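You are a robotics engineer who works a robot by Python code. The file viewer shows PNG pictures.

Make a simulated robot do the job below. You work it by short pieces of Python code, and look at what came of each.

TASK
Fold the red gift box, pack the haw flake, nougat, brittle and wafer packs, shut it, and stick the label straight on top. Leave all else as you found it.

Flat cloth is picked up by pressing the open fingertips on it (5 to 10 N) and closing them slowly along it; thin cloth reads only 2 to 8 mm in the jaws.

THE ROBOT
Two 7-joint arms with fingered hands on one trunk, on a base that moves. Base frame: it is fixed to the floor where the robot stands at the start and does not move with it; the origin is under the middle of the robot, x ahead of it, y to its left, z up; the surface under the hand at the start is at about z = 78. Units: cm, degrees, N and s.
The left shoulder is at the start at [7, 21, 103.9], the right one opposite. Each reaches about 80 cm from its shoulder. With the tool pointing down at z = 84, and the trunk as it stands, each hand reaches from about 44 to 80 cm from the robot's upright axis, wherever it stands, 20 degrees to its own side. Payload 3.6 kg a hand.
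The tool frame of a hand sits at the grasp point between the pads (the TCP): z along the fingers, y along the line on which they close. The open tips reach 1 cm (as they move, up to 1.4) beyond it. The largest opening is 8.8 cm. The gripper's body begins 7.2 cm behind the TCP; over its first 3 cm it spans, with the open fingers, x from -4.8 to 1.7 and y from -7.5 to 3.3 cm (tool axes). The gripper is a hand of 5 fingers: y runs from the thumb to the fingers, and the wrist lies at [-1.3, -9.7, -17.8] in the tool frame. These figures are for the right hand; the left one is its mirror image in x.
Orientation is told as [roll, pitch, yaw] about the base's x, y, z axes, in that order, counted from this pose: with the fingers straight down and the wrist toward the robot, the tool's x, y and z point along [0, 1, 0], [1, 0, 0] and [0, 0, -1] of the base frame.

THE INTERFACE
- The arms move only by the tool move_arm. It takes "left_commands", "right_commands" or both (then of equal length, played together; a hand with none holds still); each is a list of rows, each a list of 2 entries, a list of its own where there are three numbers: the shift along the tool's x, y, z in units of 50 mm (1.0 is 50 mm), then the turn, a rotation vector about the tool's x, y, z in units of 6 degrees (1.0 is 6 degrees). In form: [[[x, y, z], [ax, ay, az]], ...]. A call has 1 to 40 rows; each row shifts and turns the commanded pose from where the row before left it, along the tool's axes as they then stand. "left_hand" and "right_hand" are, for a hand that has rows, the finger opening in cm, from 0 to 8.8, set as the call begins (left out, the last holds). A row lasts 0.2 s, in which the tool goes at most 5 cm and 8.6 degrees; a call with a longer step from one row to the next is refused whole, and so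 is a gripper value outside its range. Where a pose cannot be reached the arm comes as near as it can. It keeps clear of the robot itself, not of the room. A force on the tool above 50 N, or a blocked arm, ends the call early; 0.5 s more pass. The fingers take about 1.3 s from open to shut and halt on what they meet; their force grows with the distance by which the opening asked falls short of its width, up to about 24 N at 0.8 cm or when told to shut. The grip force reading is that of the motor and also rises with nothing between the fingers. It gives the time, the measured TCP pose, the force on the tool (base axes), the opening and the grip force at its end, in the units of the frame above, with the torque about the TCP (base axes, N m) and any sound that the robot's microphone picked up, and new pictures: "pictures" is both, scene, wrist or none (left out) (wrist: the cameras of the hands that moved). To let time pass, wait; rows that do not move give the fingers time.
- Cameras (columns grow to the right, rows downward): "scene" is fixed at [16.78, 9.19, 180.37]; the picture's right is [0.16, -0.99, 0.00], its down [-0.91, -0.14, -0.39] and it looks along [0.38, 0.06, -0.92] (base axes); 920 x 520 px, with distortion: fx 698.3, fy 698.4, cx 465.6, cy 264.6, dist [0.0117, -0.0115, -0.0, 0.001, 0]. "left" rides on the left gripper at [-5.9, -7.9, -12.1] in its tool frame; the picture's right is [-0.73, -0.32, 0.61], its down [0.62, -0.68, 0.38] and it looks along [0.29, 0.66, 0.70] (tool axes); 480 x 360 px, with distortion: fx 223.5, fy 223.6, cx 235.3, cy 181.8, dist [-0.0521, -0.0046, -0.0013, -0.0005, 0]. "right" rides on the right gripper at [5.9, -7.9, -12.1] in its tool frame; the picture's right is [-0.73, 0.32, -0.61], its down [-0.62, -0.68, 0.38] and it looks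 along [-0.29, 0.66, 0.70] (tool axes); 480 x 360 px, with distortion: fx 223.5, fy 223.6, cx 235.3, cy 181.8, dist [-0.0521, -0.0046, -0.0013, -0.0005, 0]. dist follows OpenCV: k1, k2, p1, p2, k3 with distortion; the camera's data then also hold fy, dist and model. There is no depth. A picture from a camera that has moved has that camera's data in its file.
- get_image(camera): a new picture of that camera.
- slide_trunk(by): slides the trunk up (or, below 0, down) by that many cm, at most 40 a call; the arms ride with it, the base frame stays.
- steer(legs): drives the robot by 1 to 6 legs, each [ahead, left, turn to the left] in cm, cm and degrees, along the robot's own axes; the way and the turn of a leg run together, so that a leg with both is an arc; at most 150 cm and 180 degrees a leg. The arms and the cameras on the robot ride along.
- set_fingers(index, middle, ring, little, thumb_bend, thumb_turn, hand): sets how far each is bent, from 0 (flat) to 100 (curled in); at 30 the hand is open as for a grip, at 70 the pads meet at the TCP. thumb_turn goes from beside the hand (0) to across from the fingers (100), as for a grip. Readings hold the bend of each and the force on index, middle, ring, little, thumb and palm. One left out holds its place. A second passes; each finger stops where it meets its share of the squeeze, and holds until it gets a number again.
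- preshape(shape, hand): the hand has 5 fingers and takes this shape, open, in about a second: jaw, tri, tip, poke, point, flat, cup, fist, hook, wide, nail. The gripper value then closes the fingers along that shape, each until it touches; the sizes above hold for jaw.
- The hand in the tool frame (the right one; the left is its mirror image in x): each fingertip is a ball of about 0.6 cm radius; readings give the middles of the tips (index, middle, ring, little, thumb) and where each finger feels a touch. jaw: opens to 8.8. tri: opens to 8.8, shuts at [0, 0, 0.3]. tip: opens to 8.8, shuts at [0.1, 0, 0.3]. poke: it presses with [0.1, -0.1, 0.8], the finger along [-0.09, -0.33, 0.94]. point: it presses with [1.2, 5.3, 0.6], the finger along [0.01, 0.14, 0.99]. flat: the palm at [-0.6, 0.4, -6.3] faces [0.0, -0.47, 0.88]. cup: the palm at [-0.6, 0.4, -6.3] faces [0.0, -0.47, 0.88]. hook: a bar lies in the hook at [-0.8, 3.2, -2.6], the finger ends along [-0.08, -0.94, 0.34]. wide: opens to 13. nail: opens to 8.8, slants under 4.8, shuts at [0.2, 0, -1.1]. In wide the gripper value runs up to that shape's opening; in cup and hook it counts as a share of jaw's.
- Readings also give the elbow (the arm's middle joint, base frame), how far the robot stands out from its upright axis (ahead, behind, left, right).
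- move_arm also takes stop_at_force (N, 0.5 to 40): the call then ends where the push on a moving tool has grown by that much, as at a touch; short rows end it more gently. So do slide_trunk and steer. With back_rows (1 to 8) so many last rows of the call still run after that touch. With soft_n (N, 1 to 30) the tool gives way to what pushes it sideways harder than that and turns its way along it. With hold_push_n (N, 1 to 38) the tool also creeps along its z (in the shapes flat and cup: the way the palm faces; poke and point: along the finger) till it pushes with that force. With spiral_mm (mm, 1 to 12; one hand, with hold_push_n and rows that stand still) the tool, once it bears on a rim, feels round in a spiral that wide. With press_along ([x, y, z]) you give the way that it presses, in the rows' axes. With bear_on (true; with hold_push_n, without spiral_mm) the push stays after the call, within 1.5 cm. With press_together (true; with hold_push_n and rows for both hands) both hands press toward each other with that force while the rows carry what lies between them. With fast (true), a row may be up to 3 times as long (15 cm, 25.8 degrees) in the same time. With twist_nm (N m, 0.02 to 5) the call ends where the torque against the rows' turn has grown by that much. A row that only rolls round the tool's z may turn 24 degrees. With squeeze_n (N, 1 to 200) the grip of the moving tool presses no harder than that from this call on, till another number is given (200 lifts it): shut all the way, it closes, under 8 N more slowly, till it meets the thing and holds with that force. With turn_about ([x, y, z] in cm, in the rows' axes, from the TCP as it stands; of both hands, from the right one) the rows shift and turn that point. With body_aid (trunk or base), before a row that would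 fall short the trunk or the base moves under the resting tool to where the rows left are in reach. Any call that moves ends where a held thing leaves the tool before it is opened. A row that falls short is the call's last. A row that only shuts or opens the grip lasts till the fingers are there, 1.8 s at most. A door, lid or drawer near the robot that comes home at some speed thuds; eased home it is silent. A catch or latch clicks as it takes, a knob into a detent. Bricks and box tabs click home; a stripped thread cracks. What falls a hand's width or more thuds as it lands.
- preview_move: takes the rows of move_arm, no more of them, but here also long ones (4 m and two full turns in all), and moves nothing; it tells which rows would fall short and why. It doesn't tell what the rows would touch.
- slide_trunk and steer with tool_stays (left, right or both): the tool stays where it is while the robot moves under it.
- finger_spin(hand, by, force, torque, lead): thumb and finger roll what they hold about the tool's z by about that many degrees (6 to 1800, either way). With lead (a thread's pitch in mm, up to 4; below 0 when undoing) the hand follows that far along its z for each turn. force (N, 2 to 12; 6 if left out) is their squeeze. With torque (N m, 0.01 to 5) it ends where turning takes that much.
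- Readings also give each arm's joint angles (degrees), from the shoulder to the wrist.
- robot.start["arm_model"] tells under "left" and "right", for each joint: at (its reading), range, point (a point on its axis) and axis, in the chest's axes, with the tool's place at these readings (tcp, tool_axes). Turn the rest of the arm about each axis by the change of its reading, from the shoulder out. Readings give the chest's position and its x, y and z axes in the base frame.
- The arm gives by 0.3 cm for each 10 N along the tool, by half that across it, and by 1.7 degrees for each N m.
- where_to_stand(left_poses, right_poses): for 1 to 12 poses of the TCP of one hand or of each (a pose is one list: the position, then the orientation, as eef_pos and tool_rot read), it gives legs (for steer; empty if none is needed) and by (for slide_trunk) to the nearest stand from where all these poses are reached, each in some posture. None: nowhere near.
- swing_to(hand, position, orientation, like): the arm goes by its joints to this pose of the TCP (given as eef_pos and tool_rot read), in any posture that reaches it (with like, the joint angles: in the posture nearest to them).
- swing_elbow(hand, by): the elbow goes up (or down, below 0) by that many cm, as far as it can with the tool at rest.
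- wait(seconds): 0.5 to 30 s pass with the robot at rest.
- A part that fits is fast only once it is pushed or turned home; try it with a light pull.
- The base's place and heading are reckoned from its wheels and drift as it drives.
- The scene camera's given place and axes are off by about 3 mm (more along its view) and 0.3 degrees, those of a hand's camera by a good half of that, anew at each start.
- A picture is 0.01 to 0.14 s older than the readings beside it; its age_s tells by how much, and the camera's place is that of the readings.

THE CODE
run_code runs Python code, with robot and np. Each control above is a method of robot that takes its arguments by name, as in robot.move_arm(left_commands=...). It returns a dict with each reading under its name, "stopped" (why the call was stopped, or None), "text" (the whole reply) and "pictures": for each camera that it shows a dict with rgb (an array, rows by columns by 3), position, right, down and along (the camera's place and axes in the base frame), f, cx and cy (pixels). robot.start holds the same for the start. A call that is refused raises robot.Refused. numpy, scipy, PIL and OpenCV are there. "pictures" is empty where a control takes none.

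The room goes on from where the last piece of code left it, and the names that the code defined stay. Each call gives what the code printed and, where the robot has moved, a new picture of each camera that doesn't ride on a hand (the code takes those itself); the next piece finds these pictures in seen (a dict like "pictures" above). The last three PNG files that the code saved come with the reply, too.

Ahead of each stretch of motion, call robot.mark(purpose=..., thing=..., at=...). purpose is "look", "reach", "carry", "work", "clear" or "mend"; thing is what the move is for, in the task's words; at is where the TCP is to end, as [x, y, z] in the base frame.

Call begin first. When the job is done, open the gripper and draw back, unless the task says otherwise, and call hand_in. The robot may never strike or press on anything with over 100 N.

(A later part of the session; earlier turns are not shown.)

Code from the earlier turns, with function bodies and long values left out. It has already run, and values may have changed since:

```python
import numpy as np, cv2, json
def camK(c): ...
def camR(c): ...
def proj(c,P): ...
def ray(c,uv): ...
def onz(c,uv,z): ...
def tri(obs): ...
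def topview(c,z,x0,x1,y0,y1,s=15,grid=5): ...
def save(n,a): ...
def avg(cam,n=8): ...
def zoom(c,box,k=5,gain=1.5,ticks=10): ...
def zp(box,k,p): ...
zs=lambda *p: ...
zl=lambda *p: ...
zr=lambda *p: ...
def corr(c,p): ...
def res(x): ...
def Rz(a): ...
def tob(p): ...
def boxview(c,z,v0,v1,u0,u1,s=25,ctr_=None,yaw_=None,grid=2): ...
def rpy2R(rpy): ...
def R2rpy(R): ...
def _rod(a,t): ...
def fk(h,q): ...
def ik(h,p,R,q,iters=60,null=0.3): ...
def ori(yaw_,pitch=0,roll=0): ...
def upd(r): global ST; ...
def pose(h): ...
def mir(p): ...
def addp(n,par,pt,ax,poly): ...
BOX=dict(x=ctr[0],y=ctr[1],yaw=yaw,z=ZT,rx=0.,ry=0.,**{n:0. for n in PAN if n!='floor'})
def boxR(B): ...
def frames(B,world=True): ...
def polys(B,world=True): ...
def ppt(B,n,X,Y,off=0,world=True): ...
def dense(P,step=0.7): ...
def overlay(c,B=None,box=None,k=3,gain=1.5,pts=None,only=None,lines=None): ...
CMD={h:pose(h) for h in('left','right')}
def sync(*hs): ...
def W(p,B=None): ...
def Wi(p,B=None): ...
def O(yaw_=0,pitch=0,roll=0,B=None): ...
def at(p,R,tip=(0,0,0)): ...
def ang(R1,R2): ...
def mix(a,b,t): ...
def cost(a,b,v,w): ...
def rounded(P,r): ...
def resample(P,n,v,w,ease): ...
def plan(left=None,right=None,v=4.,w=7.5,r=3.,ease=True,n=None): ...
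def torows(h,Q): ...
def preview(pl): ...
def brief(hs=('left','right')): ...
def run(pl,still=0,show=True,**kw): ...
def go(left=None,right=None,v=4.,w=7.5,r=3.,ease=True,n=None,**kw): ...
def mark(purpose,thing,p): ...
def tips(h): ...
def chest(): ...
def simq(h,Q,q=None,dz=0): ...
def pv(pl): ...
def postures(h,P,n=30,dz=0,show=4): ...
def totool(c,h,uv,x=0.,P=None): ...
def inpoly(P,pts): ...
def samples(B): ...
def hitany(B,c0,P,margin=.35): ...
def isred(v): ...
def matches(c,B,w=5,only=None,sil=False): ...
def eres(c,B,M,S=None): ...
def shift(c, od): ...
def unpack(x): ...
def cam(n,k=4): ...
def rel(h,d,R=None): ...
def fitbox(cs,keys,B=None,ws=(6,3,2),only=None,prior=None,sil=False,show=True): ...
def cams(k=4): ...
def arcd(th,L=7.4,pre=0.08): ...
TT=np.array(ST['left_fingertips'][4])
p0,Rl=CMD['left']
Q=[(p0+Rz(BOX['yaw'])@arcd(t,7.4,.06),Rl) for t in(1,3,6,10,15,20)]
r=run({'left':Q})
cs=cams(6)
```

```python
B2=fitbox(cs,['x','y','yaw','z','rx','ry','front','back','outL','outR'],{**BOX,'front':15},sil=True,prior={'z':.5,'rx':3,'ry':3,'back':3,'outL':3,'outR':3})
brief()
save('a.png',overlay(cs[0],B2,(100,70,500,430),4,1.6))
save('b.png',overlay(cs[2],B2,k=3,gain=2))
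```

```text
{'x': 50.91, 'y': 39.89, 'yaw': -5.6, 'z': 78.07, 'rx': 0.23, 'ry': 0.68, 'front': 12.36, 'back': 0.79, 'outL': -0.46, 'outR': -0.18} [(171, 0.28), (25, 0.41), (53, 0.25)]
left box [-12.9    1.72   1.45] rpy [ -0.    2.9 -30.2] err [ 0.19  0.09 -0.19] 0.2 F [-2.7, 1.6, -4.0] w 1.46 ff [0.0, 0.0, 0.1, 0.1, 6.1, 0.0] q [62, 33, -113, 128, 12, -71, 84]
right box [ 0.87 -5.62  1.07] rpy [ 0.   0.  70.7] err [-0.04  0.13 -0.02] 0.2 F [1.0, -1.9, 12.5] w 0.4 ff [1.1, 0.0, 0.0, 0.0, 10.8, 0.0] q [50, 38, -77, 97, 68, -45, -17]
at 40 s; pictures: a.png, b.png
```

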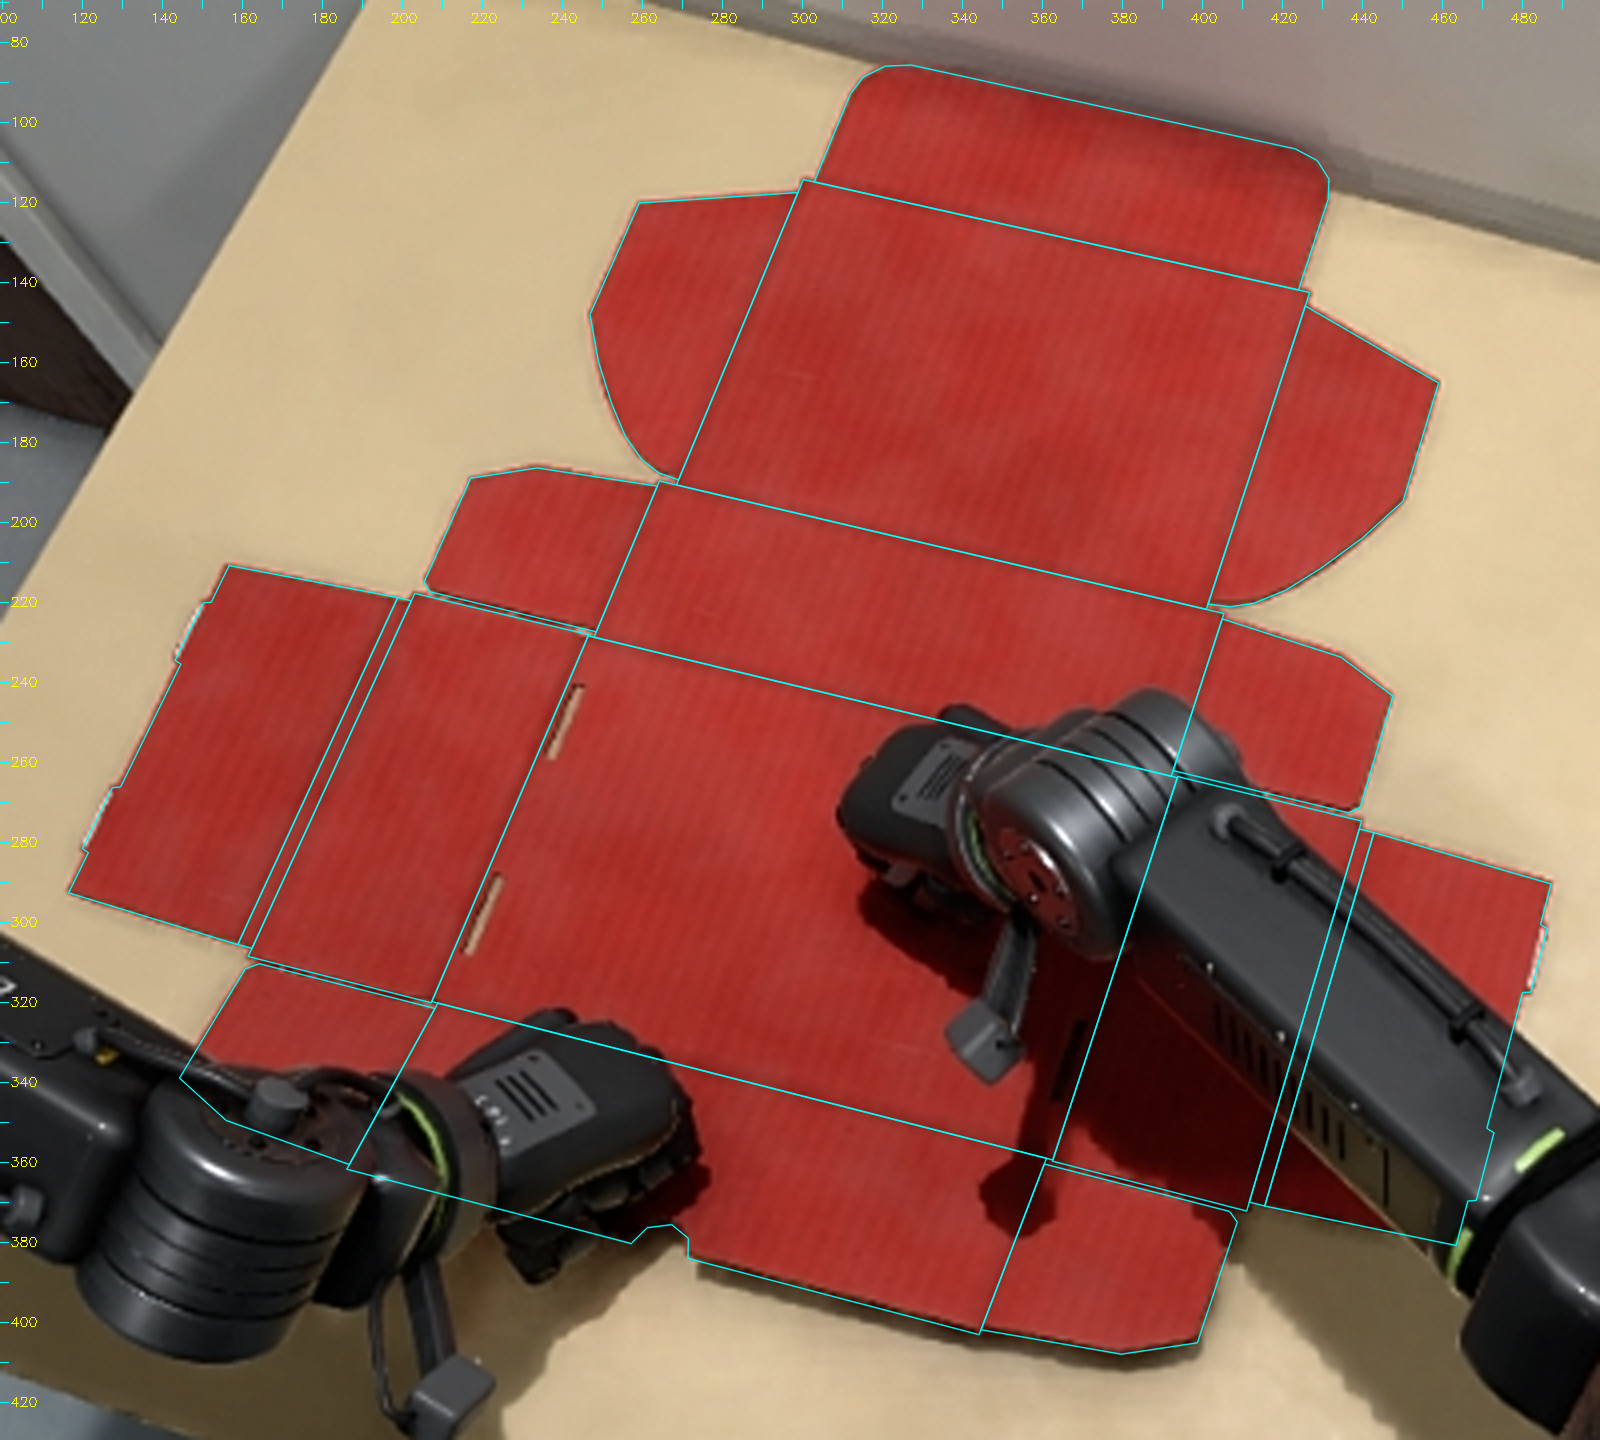

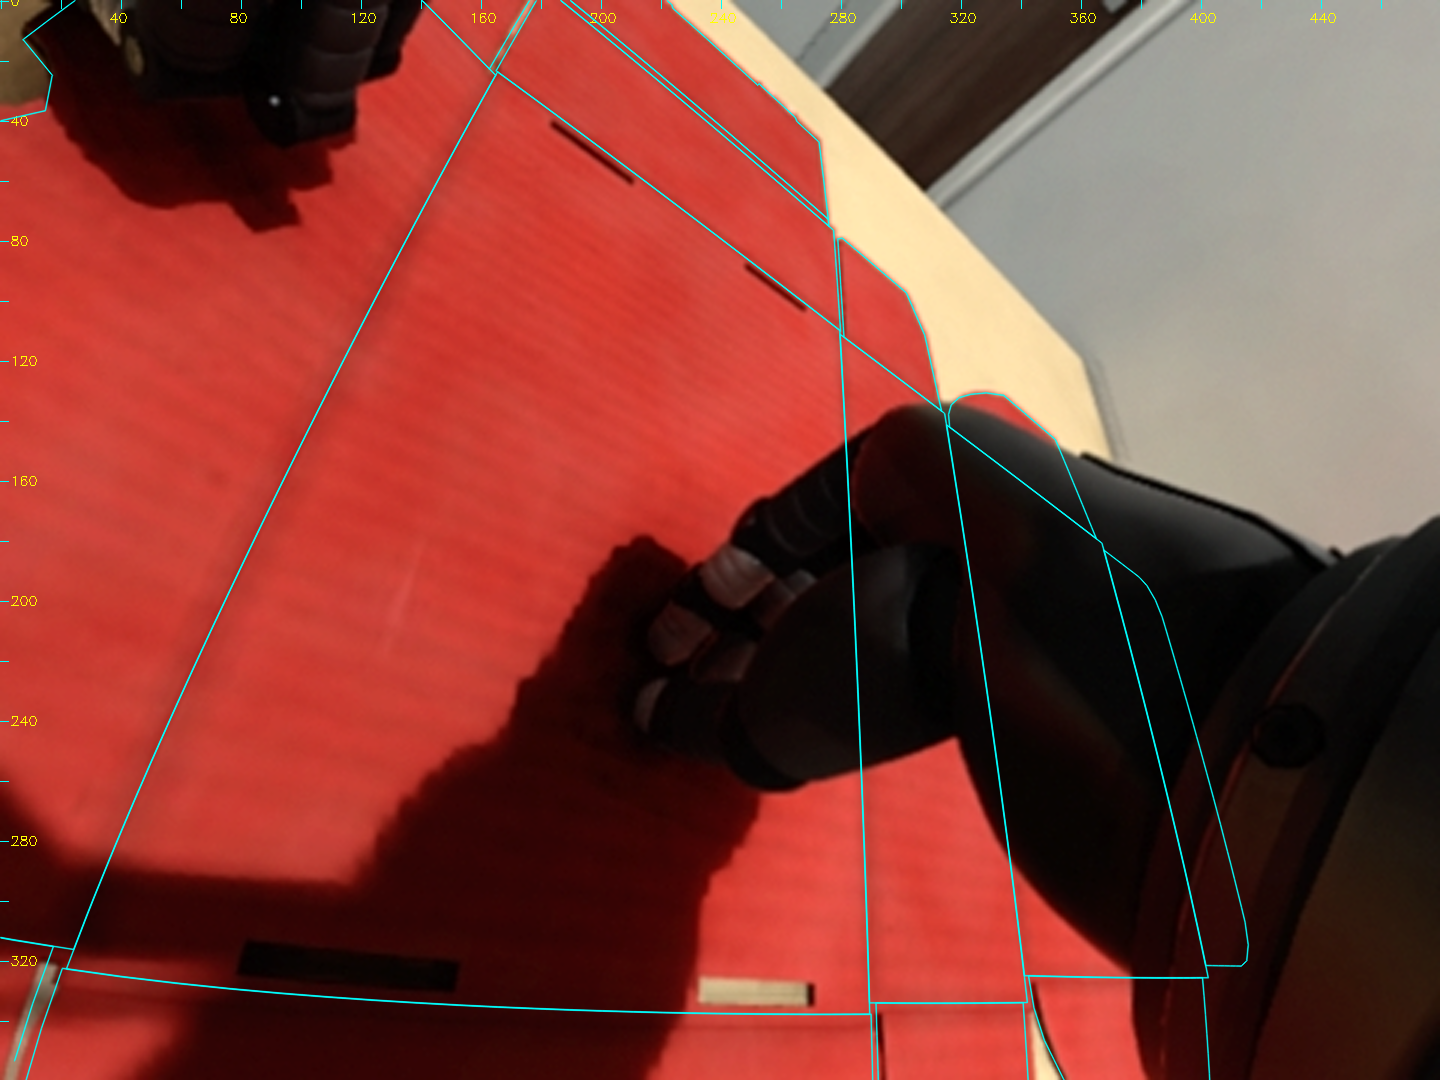

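```python
sync('right'); r=go(right=[CMD['right']],n=1,still=3,hold_push_n=18,bear_on=True); sync('right')
Q=[(p0+Rz(BOX['yaw'])@(arcd(t,7.4,.06)+[s,0,0]),Rl) for t,s in((24,.05),(30,.1),(37,.15),(44,.2),(50,.2),(55,.2))]
r=run({'left':Q},still=2); print(r.get('left_touch'),r['left_fingertips'][4],Wi(tips('left')[4]).round(2)); brief(['right'])
cs=cams(6)
B2=fitbox(cs,['x','y','yaw','front'],{**BOX,'x':50.9,'y':39.9,'yaw':-5.6,'front':48},sil=False,ws=(9,5,2.5))
save('a.png',overlay(cs[1],B2,(120,0,380,340),4,3,pts=tips('left'),only=['front','earFR','floor']))
save('b.png',overlay(cs[0],B2,(100,200,500,430),4,1.6))
```

```text
t 40.6 stopped: None ["right joints allow a turn about the tool's z of: [70.0, -120.0]"]
right box [ 1.03 -5.67  1.18] rpy [-0.1 -0.3 70.5] err [ 0.15 -0.06  0.11] 0.4 F [0.7, -1.9, 19.5] w 0.37 ff [2.1, 0.0, 0.1, 0.1, 17.4, 0.0] q [49, 38, -77, 97, 68, -45, -18]
t 42.2 stopped: None ["left joints allow a turn about the tool's z of: [60.0, -10.0]"]
left box [-10.42   1.72   5.18] rpy [ -0.1   2.9 -30.3] err [-0.22  0.13  0.04] 0.3 F [-5.0, 1.1, -0.1] w 1.5 ff [0.1, 0.0, 0.0, 0.0, 7.1, 0.1] q [68, 34, -109, 129, 21, -70, 81]
[None, None, None, None, [-0.09, -2.37, -0.42]] [-0.29, -2.65, -0.91] [-12.81   2.78   6.22]
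right box [ 0.97 -5.67  1.14] rpy [-0.1 -0.3 70.5] err [-0.06  0.   -0.04] 0.0 F [2.8, -1.0, 17.8] w 0.63 ff [7.4, 0.6, 0.0, 0.0, 10.4, 0.1] q [49, 38, -77, 96, 68, -44, -18]
{'x': 50.91, 'y': 39.85, 'yaw': -5.65, 'front': 64.44} [(191, 0.31), (46, 0.74), (71, 0.44)]
at 42 s; pictures: scene, a.png, b.png
```

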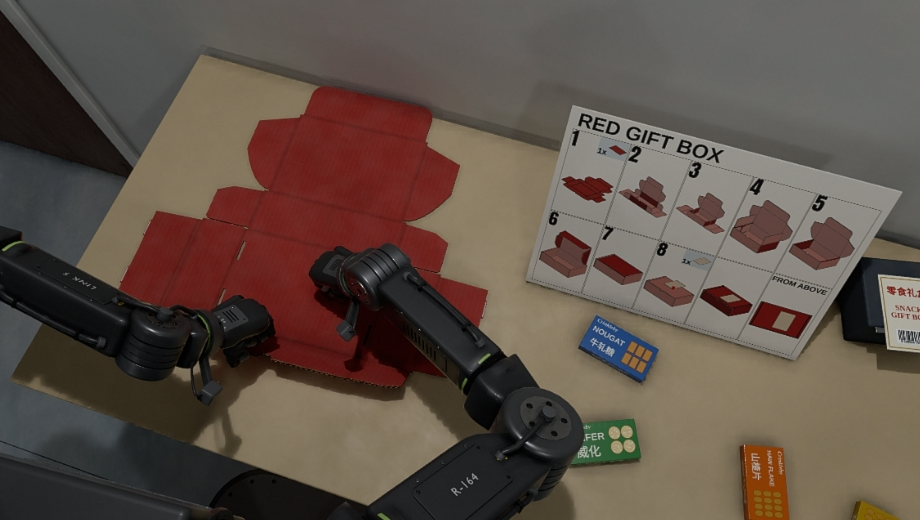

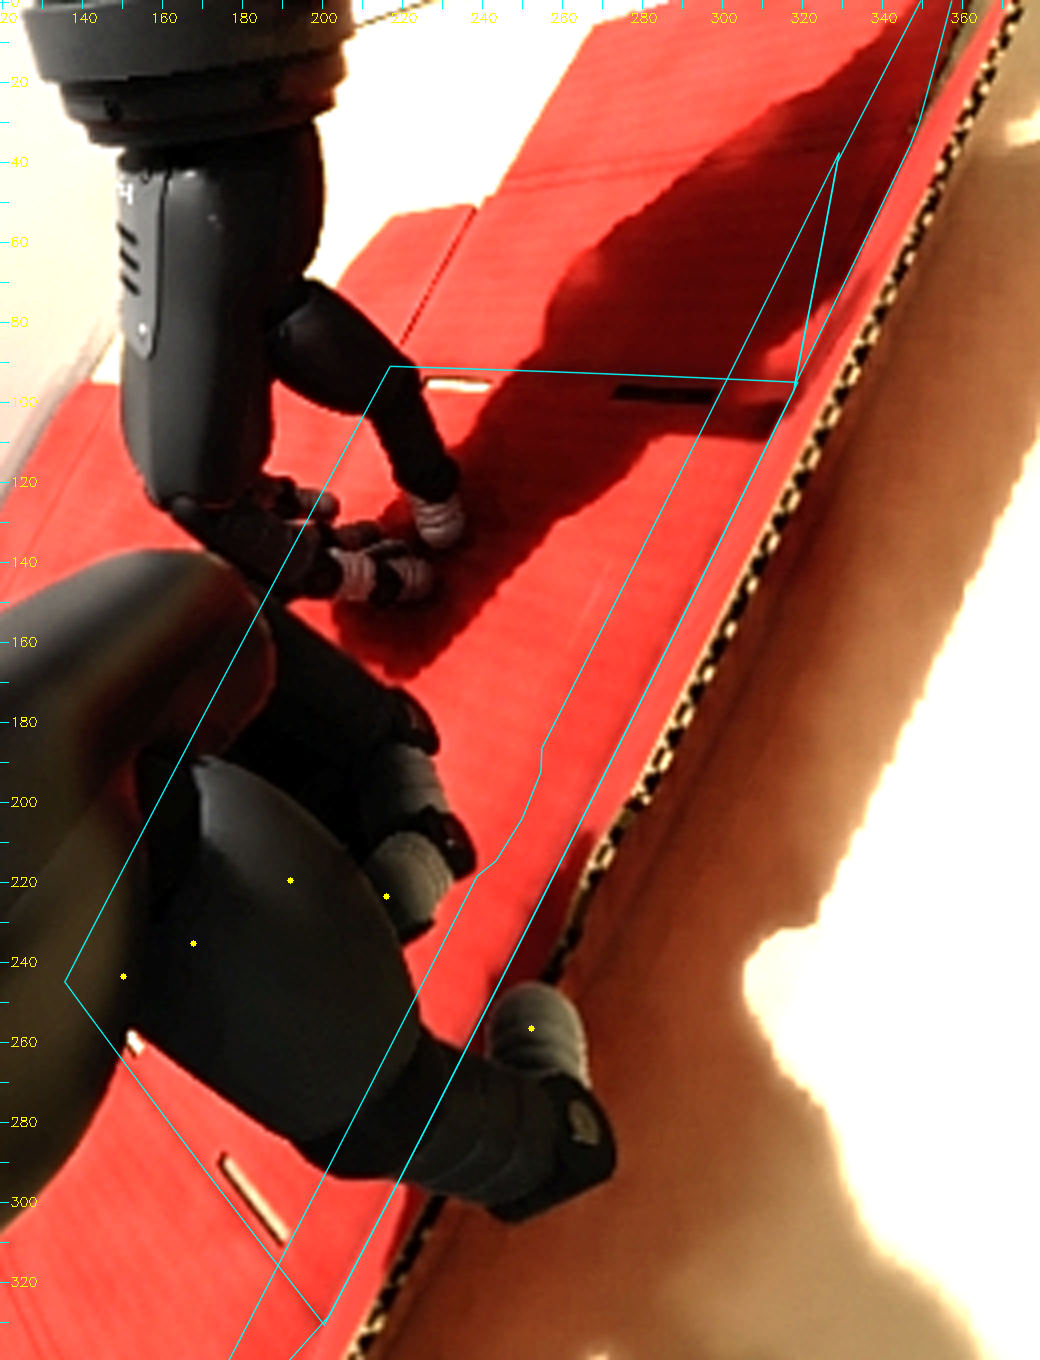

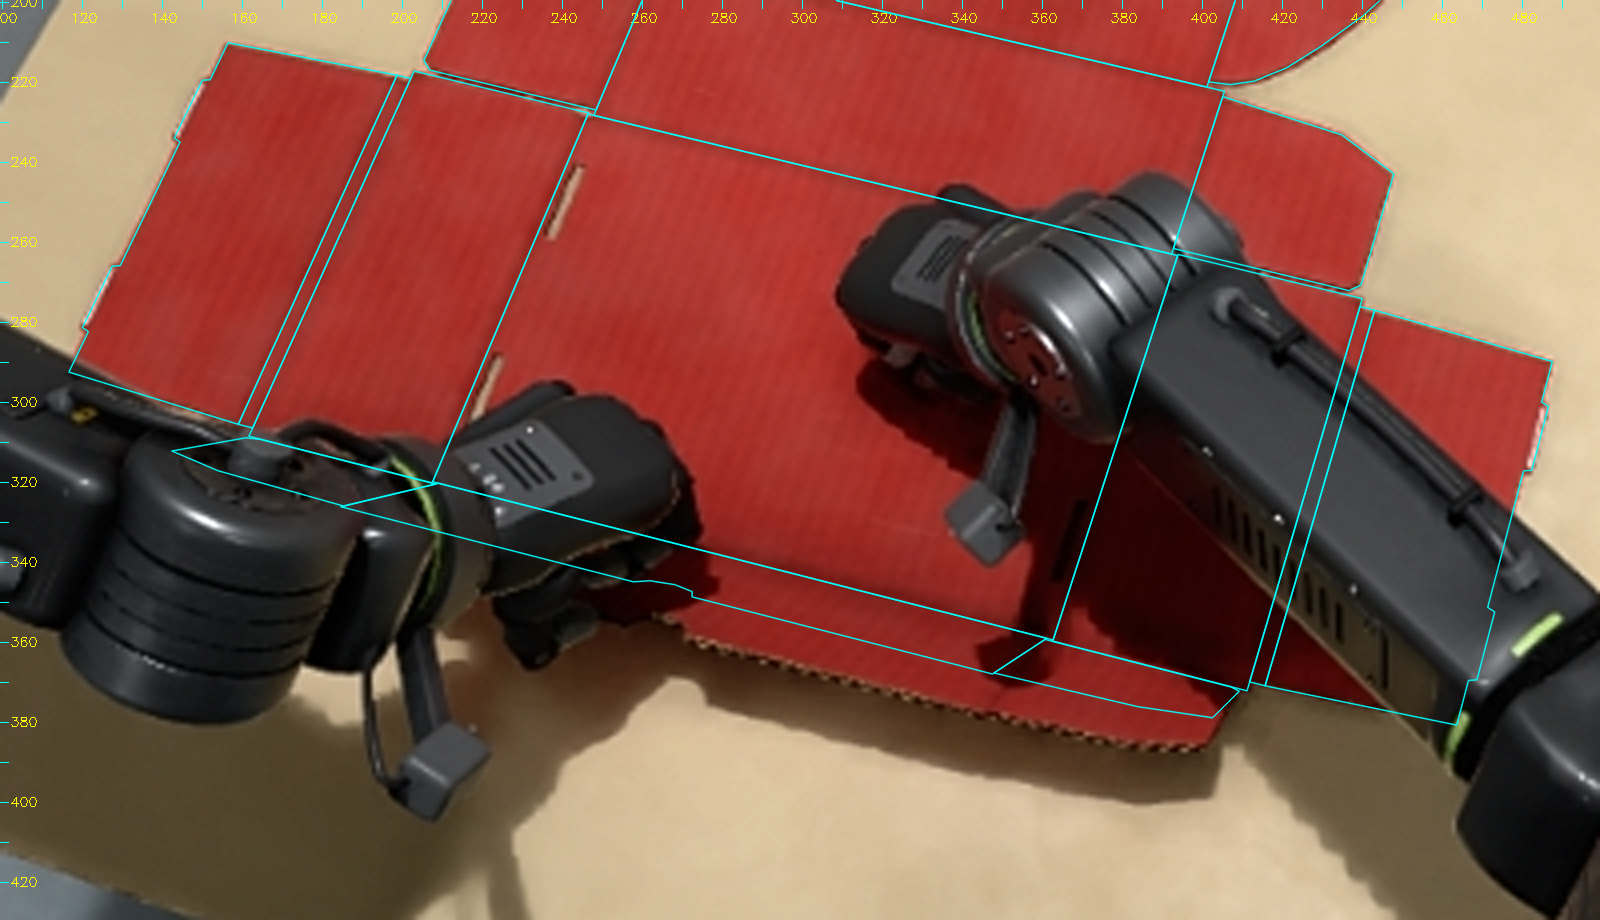

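```python
BOX.update(x=50.91,y=39.85,yaw=-5.65)
pc,Rl=CMD['left']; c0=Wi(pc+Rl@TT); print(c0,Wi(tips('left')[4]))
yy=c0[1]
def thumbF(dx,dz): return at((-8.1+dx,yy,dz+.09-.27),Rl,TT)
Q=[thumbF(*a) for a in((-3.7,7.1),(-2.5,7.55),(-1.4,7.6),(-.3,7.5),(.5,7.2),(1.1,6.9))]
r=run({'left':Q},still=2); print(r.get('left_touch'),r['left_fingertips'][4],Wi(tips('left')[4]).round(2)); brief(['right'])
cs=cams(6)
save('a.png',overlay(cs[1],{**BOX,'front':102},k=3,gain=2.5,pts=tips('left'),only=['front','earFR','earFL','floor']))
save('b.png',overlay(cs[0],{**BOX,'front':102},(100,200,500,430),4,1.6))
```

```text
[-12.42049789   2.67124595   6.45396615] [-13.02920653   2.631393     6.22016917]
t 44.0 stopped: None ["left joints allow a turn about the tool's z of: [40.0, -20.0]"]
left box [-5.05  1.54  5.62] rpy [  0.2   2.9 -29.8] err [-0.06  0.07  0.21] 0.1 F [-2.2, 0.3, 3.3] w 1.28 ff [0.0, 0.0, 0.0, 0.0, 5.4, 0.0] q [72, 34, -107, 121, 29, -63, 75]
[None, None, None, None, [0.07, -2.11, -0.44]] [-0.22, -2.52, -1.13] [-7.29  2.57  6.87]
right box [ 0.85 -5.91  1.1 ] rpy [-0.2 -0.1 71.2] err [-0.06 -0.21 -0.08] 0.2 F [1.6, -2.8, 16.6] w 0.29 ff [1.0, 0.0, 0.0, 0.0, 16.3, 0.0] q [49, 38, -77, 96, 68, -45, -18]
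at 44 s; pictures: scene, a.png, b.png
```

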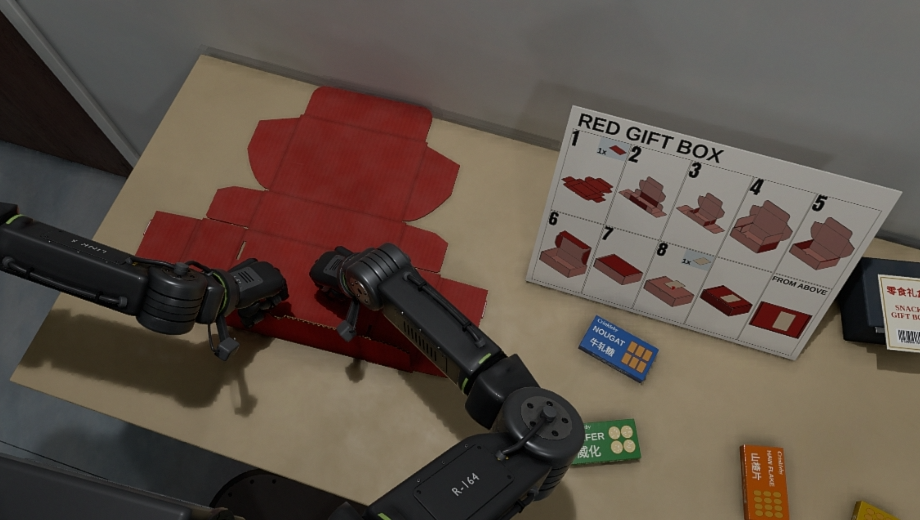

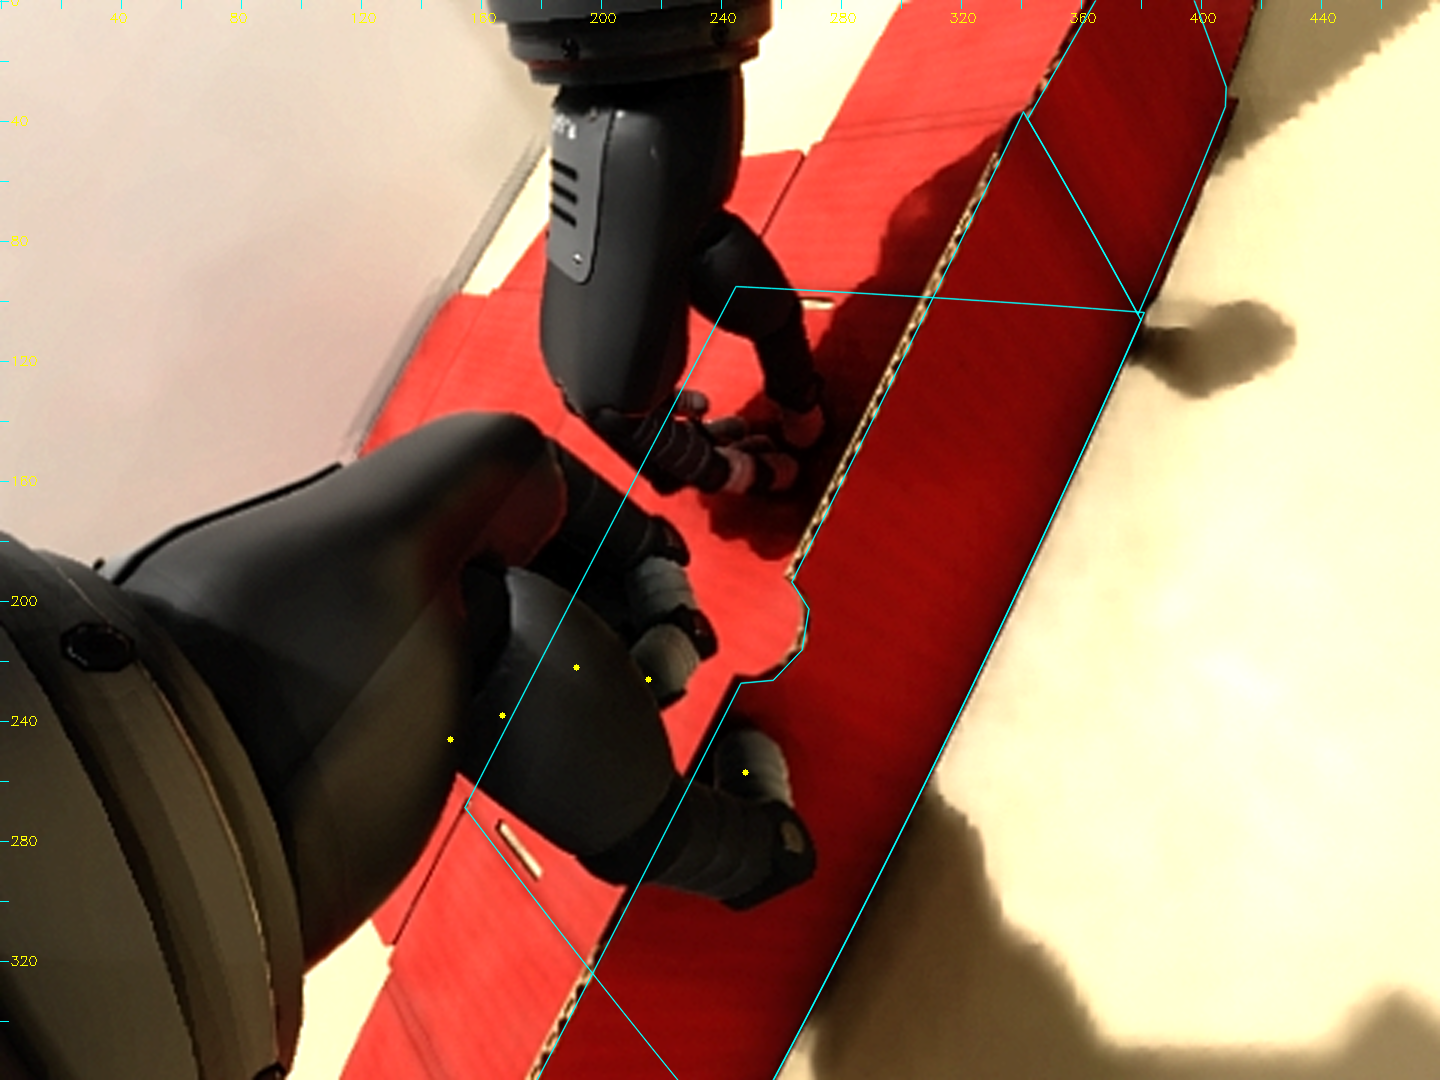

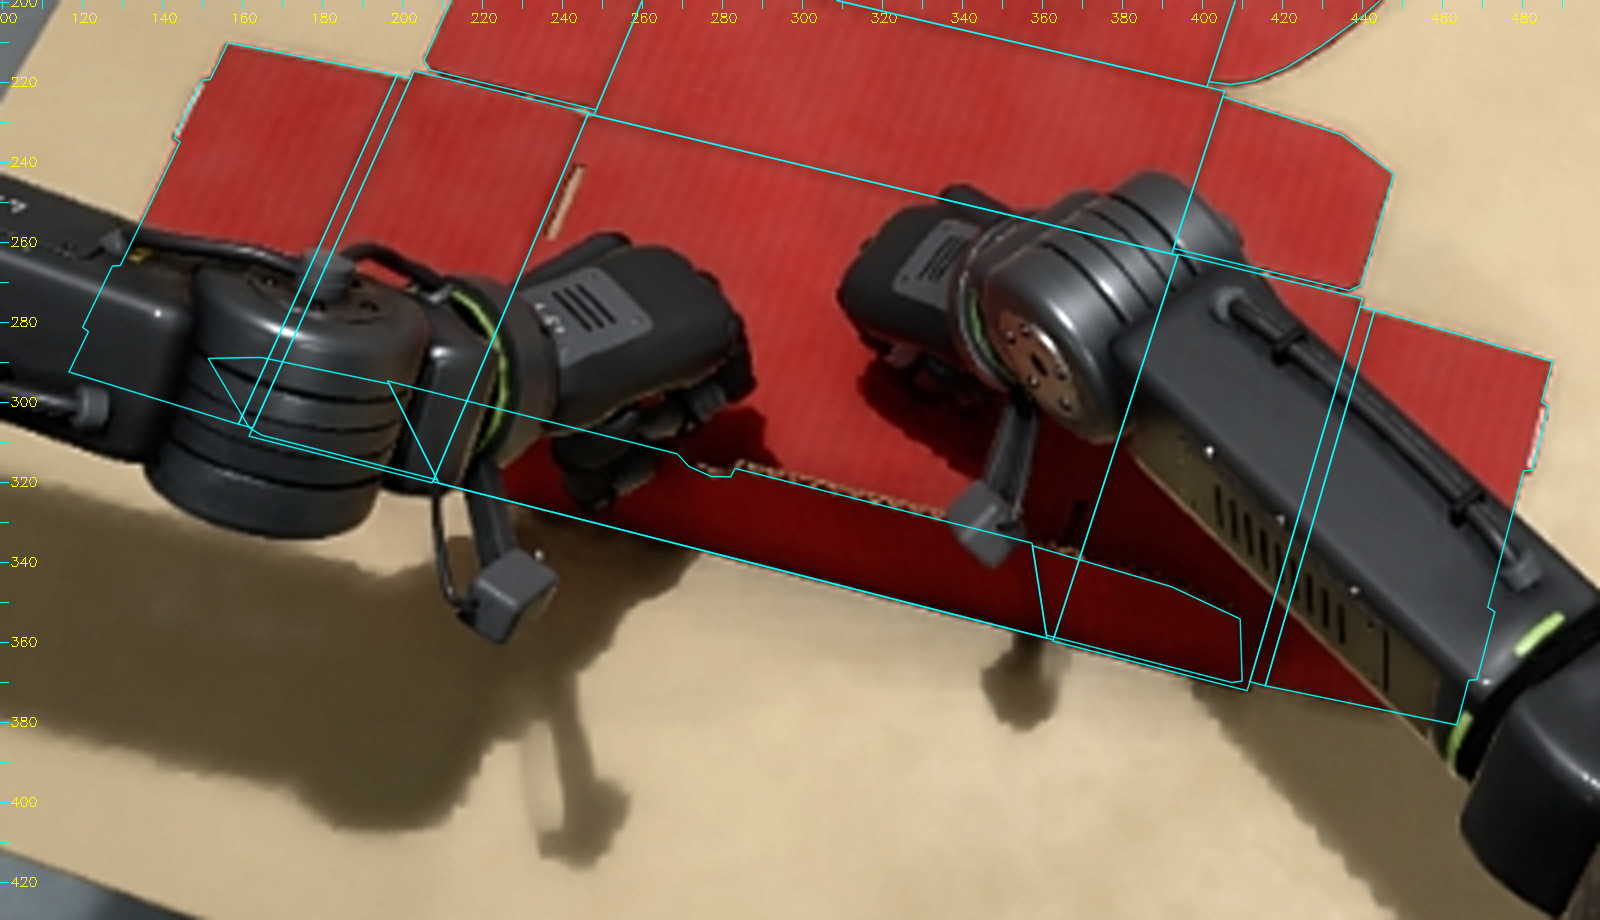

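```python
r=run({'left':[thumbF(*a) for a in((.5,7.05),(-.6,7.3),(-1.7,7.35),(-2.2,7.3))]},still=2); print(r.get('left_touch'),Wi(tips('left')[4]).round(2))
cs=cams(6)
def multi(cs,B,key,vals,**kw):
    ims=[]
    for c in cs:
        o=overlay(c,None,**kw) if False else None
def show2(c,B,key,vals,panels,box=None,k=3,gain=2.5):
    return overlay(c,None,box,k,gain,lines=[polys({**B,key:v})[n] for v in vals for n in panels])
save('a.png',show2(cs[1],BOX,'front',(80,90),['front']))
save('b.png',show2(cs[0],BOX,'front',(80,90),['front'],(100,200,500,430),4,1.6))
```

```text
t 45.3 stopped: None ["left joints allow a turn about the tool's z of: [50.0, -90.0]"]
left box [-8.28  1.55  5.88] rpy [  0.1   2.8 -29.6] err [0.   0.07 0.07] 0.2 F [-0.9, 0.6, -1.5] w 1.28 ff [0.1, 0.0, 0.0, 0.1, 1.2, 0.1] q [70, 34, -107, 127, 24, -68, 78]
[None, None, None, None, [0.06, -2.09, -1.31]] [-10.47   2.68   7.14]
at 45 s; pictures: scene, a.png, b.png
```

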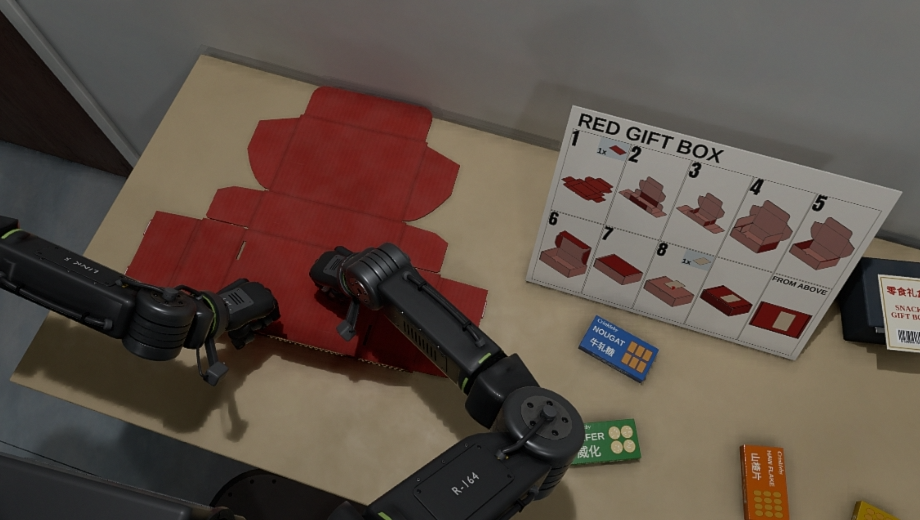

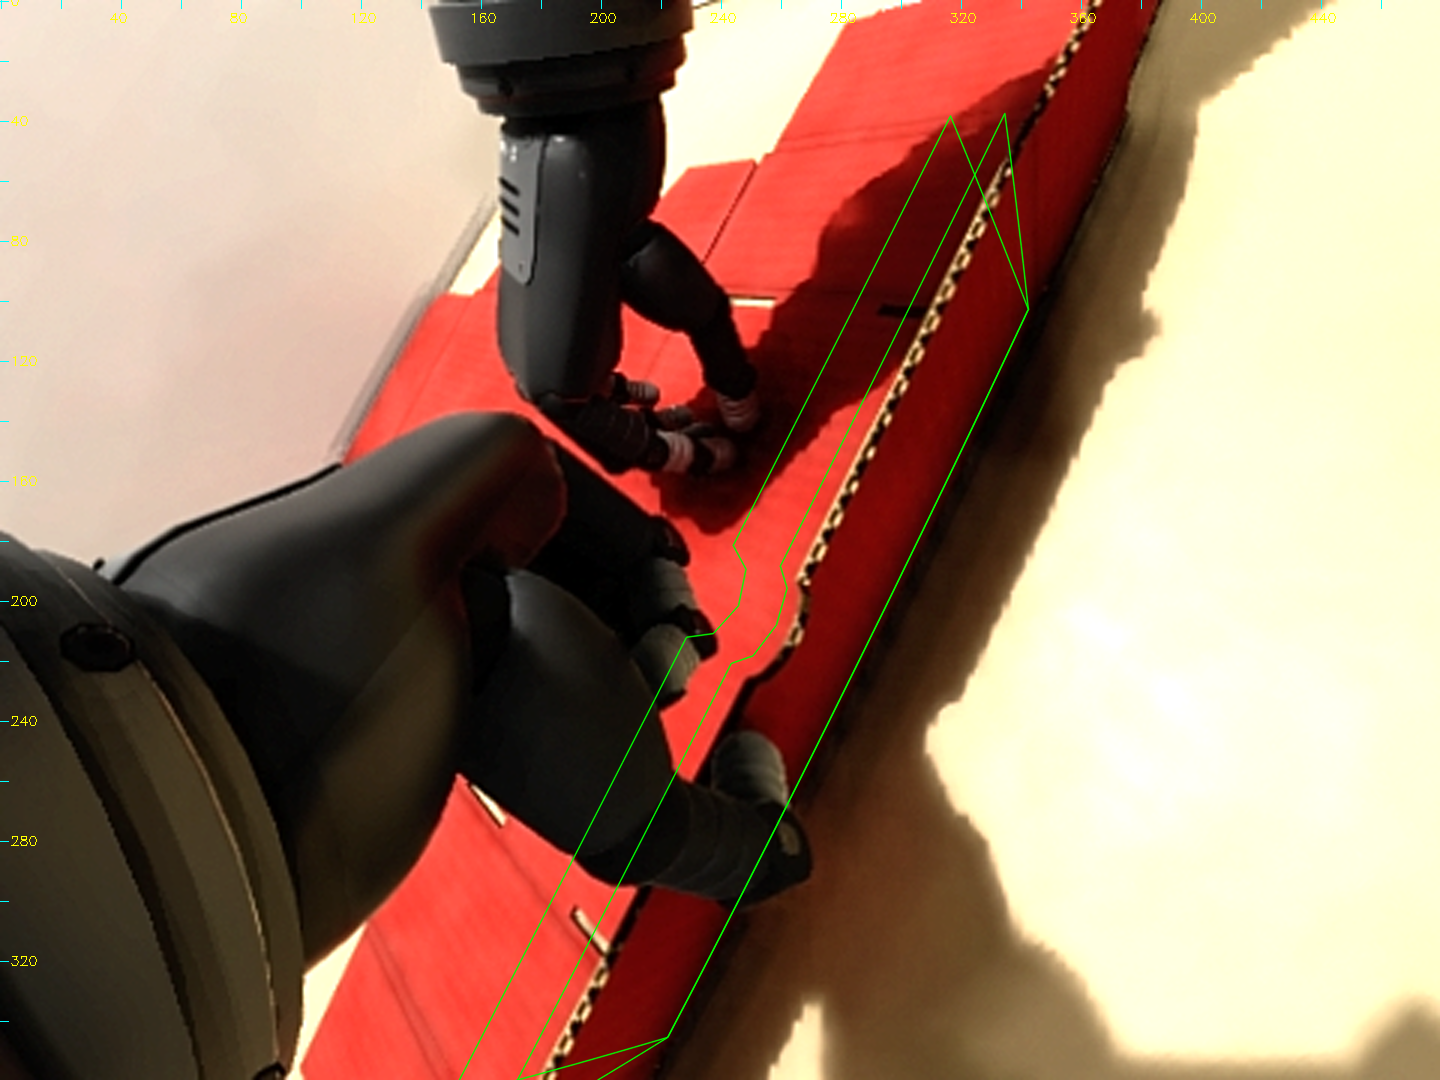

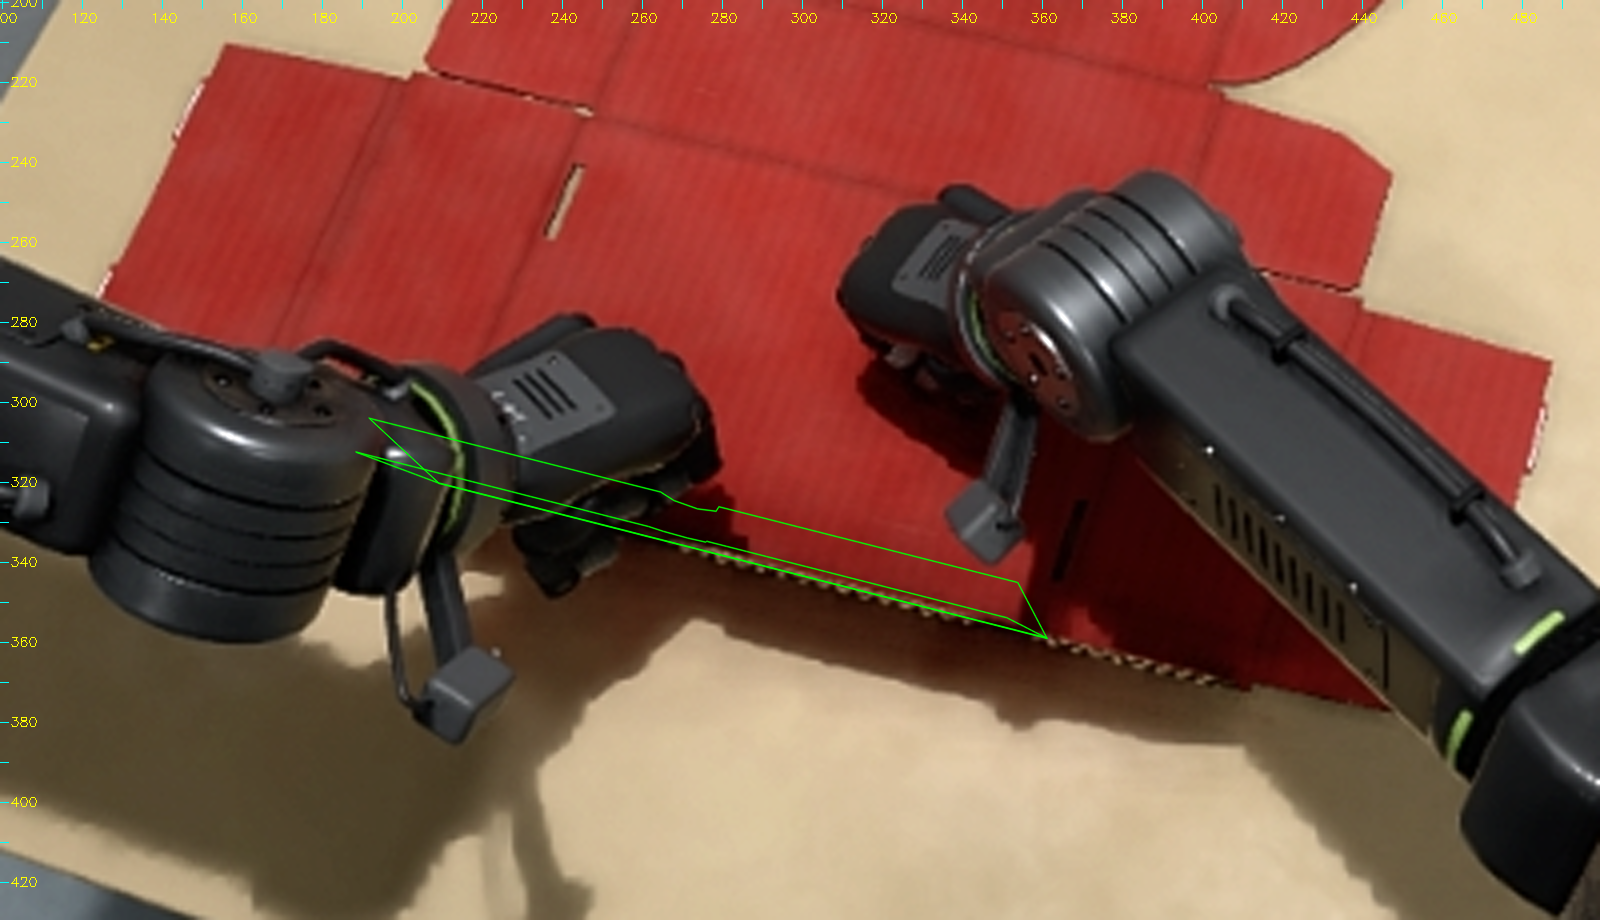

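```python
def fF(th,r=6.5,off=.85,y=None,R=None):
    t=np.radians(th); return at((-8.1-r*np.cos(t)-off*np.sin(t),yy if y is None else y,r*np.sin(t)-off*np.cos(t)+.09-.27),Rl if R is None else R,TT)
Q=[fF(80,6.9,.75,3.4),fF(88,6.7,.75,4.2),fF(98,6.6,.7,4.6),fF(108,6.6,.65,4.6),fF(118,6.6,.62,4.6),fF(126,6.6,.6,4.6),fF(130,6.6,.6,4.6)]
r=run({'left':Q},still=2); print(r.get('left_touch'),Wi(tips('left')[4]).round(2)); brief(['right'])
cs=cams(4)
save('a.png',show2(cs[1],BOX,'front',(125,135),['front']))
r=run({'left':[fF(122,6.6,.7,4.6),fF(110,6.7,.75,4.6),fF(98,6.9,.75,4.6),fF(88,7.0,.8,4.6),fF(82,7.1,.8,4.6)]},still=2); print(r.get('left_touch'),Wi(tips('left')[4]).round(2))
cs=cams(4)
save('b.png',show2(cs[1],BOX,'front',(80,90),['front']))
```

```text
t 47.7 stopped: None ["left joints allow a turn about the tool's z of: [40.0, -130.0]"]
left box [-2.28  3.54  4.08] rpy [  0.1   3.  -29.6] err [0.03 0.13 0.13] 0.1 F [-3.3, -1.7, 0.3] w 1.33 ff [0.0, 0.1, 0.1, 0.1, 3.4, 0.1] q [73, 36, -109, 115, 30, -56, 72]
[None, None, None, None, [-0.07, -2.19, -0.35]] [-4.68  4.51  5.25]
right box [ 0.86 -5.72  1.11] rpy [-0.2 -0.1 71.2] err [-0.03 -0.03 -0.07] 0.2 F [1.4, -1.7, 19.4] w 0.29 ff [3.8, 0.0, 0.0, 0.0, 16.1, 0.0] q [50, 38, -77, 97, 68, -45, -18]
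t 49.6 stopped: None ["left joints allow a turn about the tool's z of: [50.0, -20.0]"]
left box [-7.72  3.55  5.43] rpy [ -0.    2.8 -29.8] err [0.16 0.12 0.  ] 0.3 F [-0.3, 0.3, -0.3] w 1.26 ff [0.0, 0.0, 0.1, 0.0, 0.5, 0.0] q [71, 38, -108, 127, 24, -65, 77]
[None, None, None, None, [0.22, -1.9, -1.16]] [-9.84  4.67  6.65]
at 50 s; pictures: scene, a.png, b.png
```

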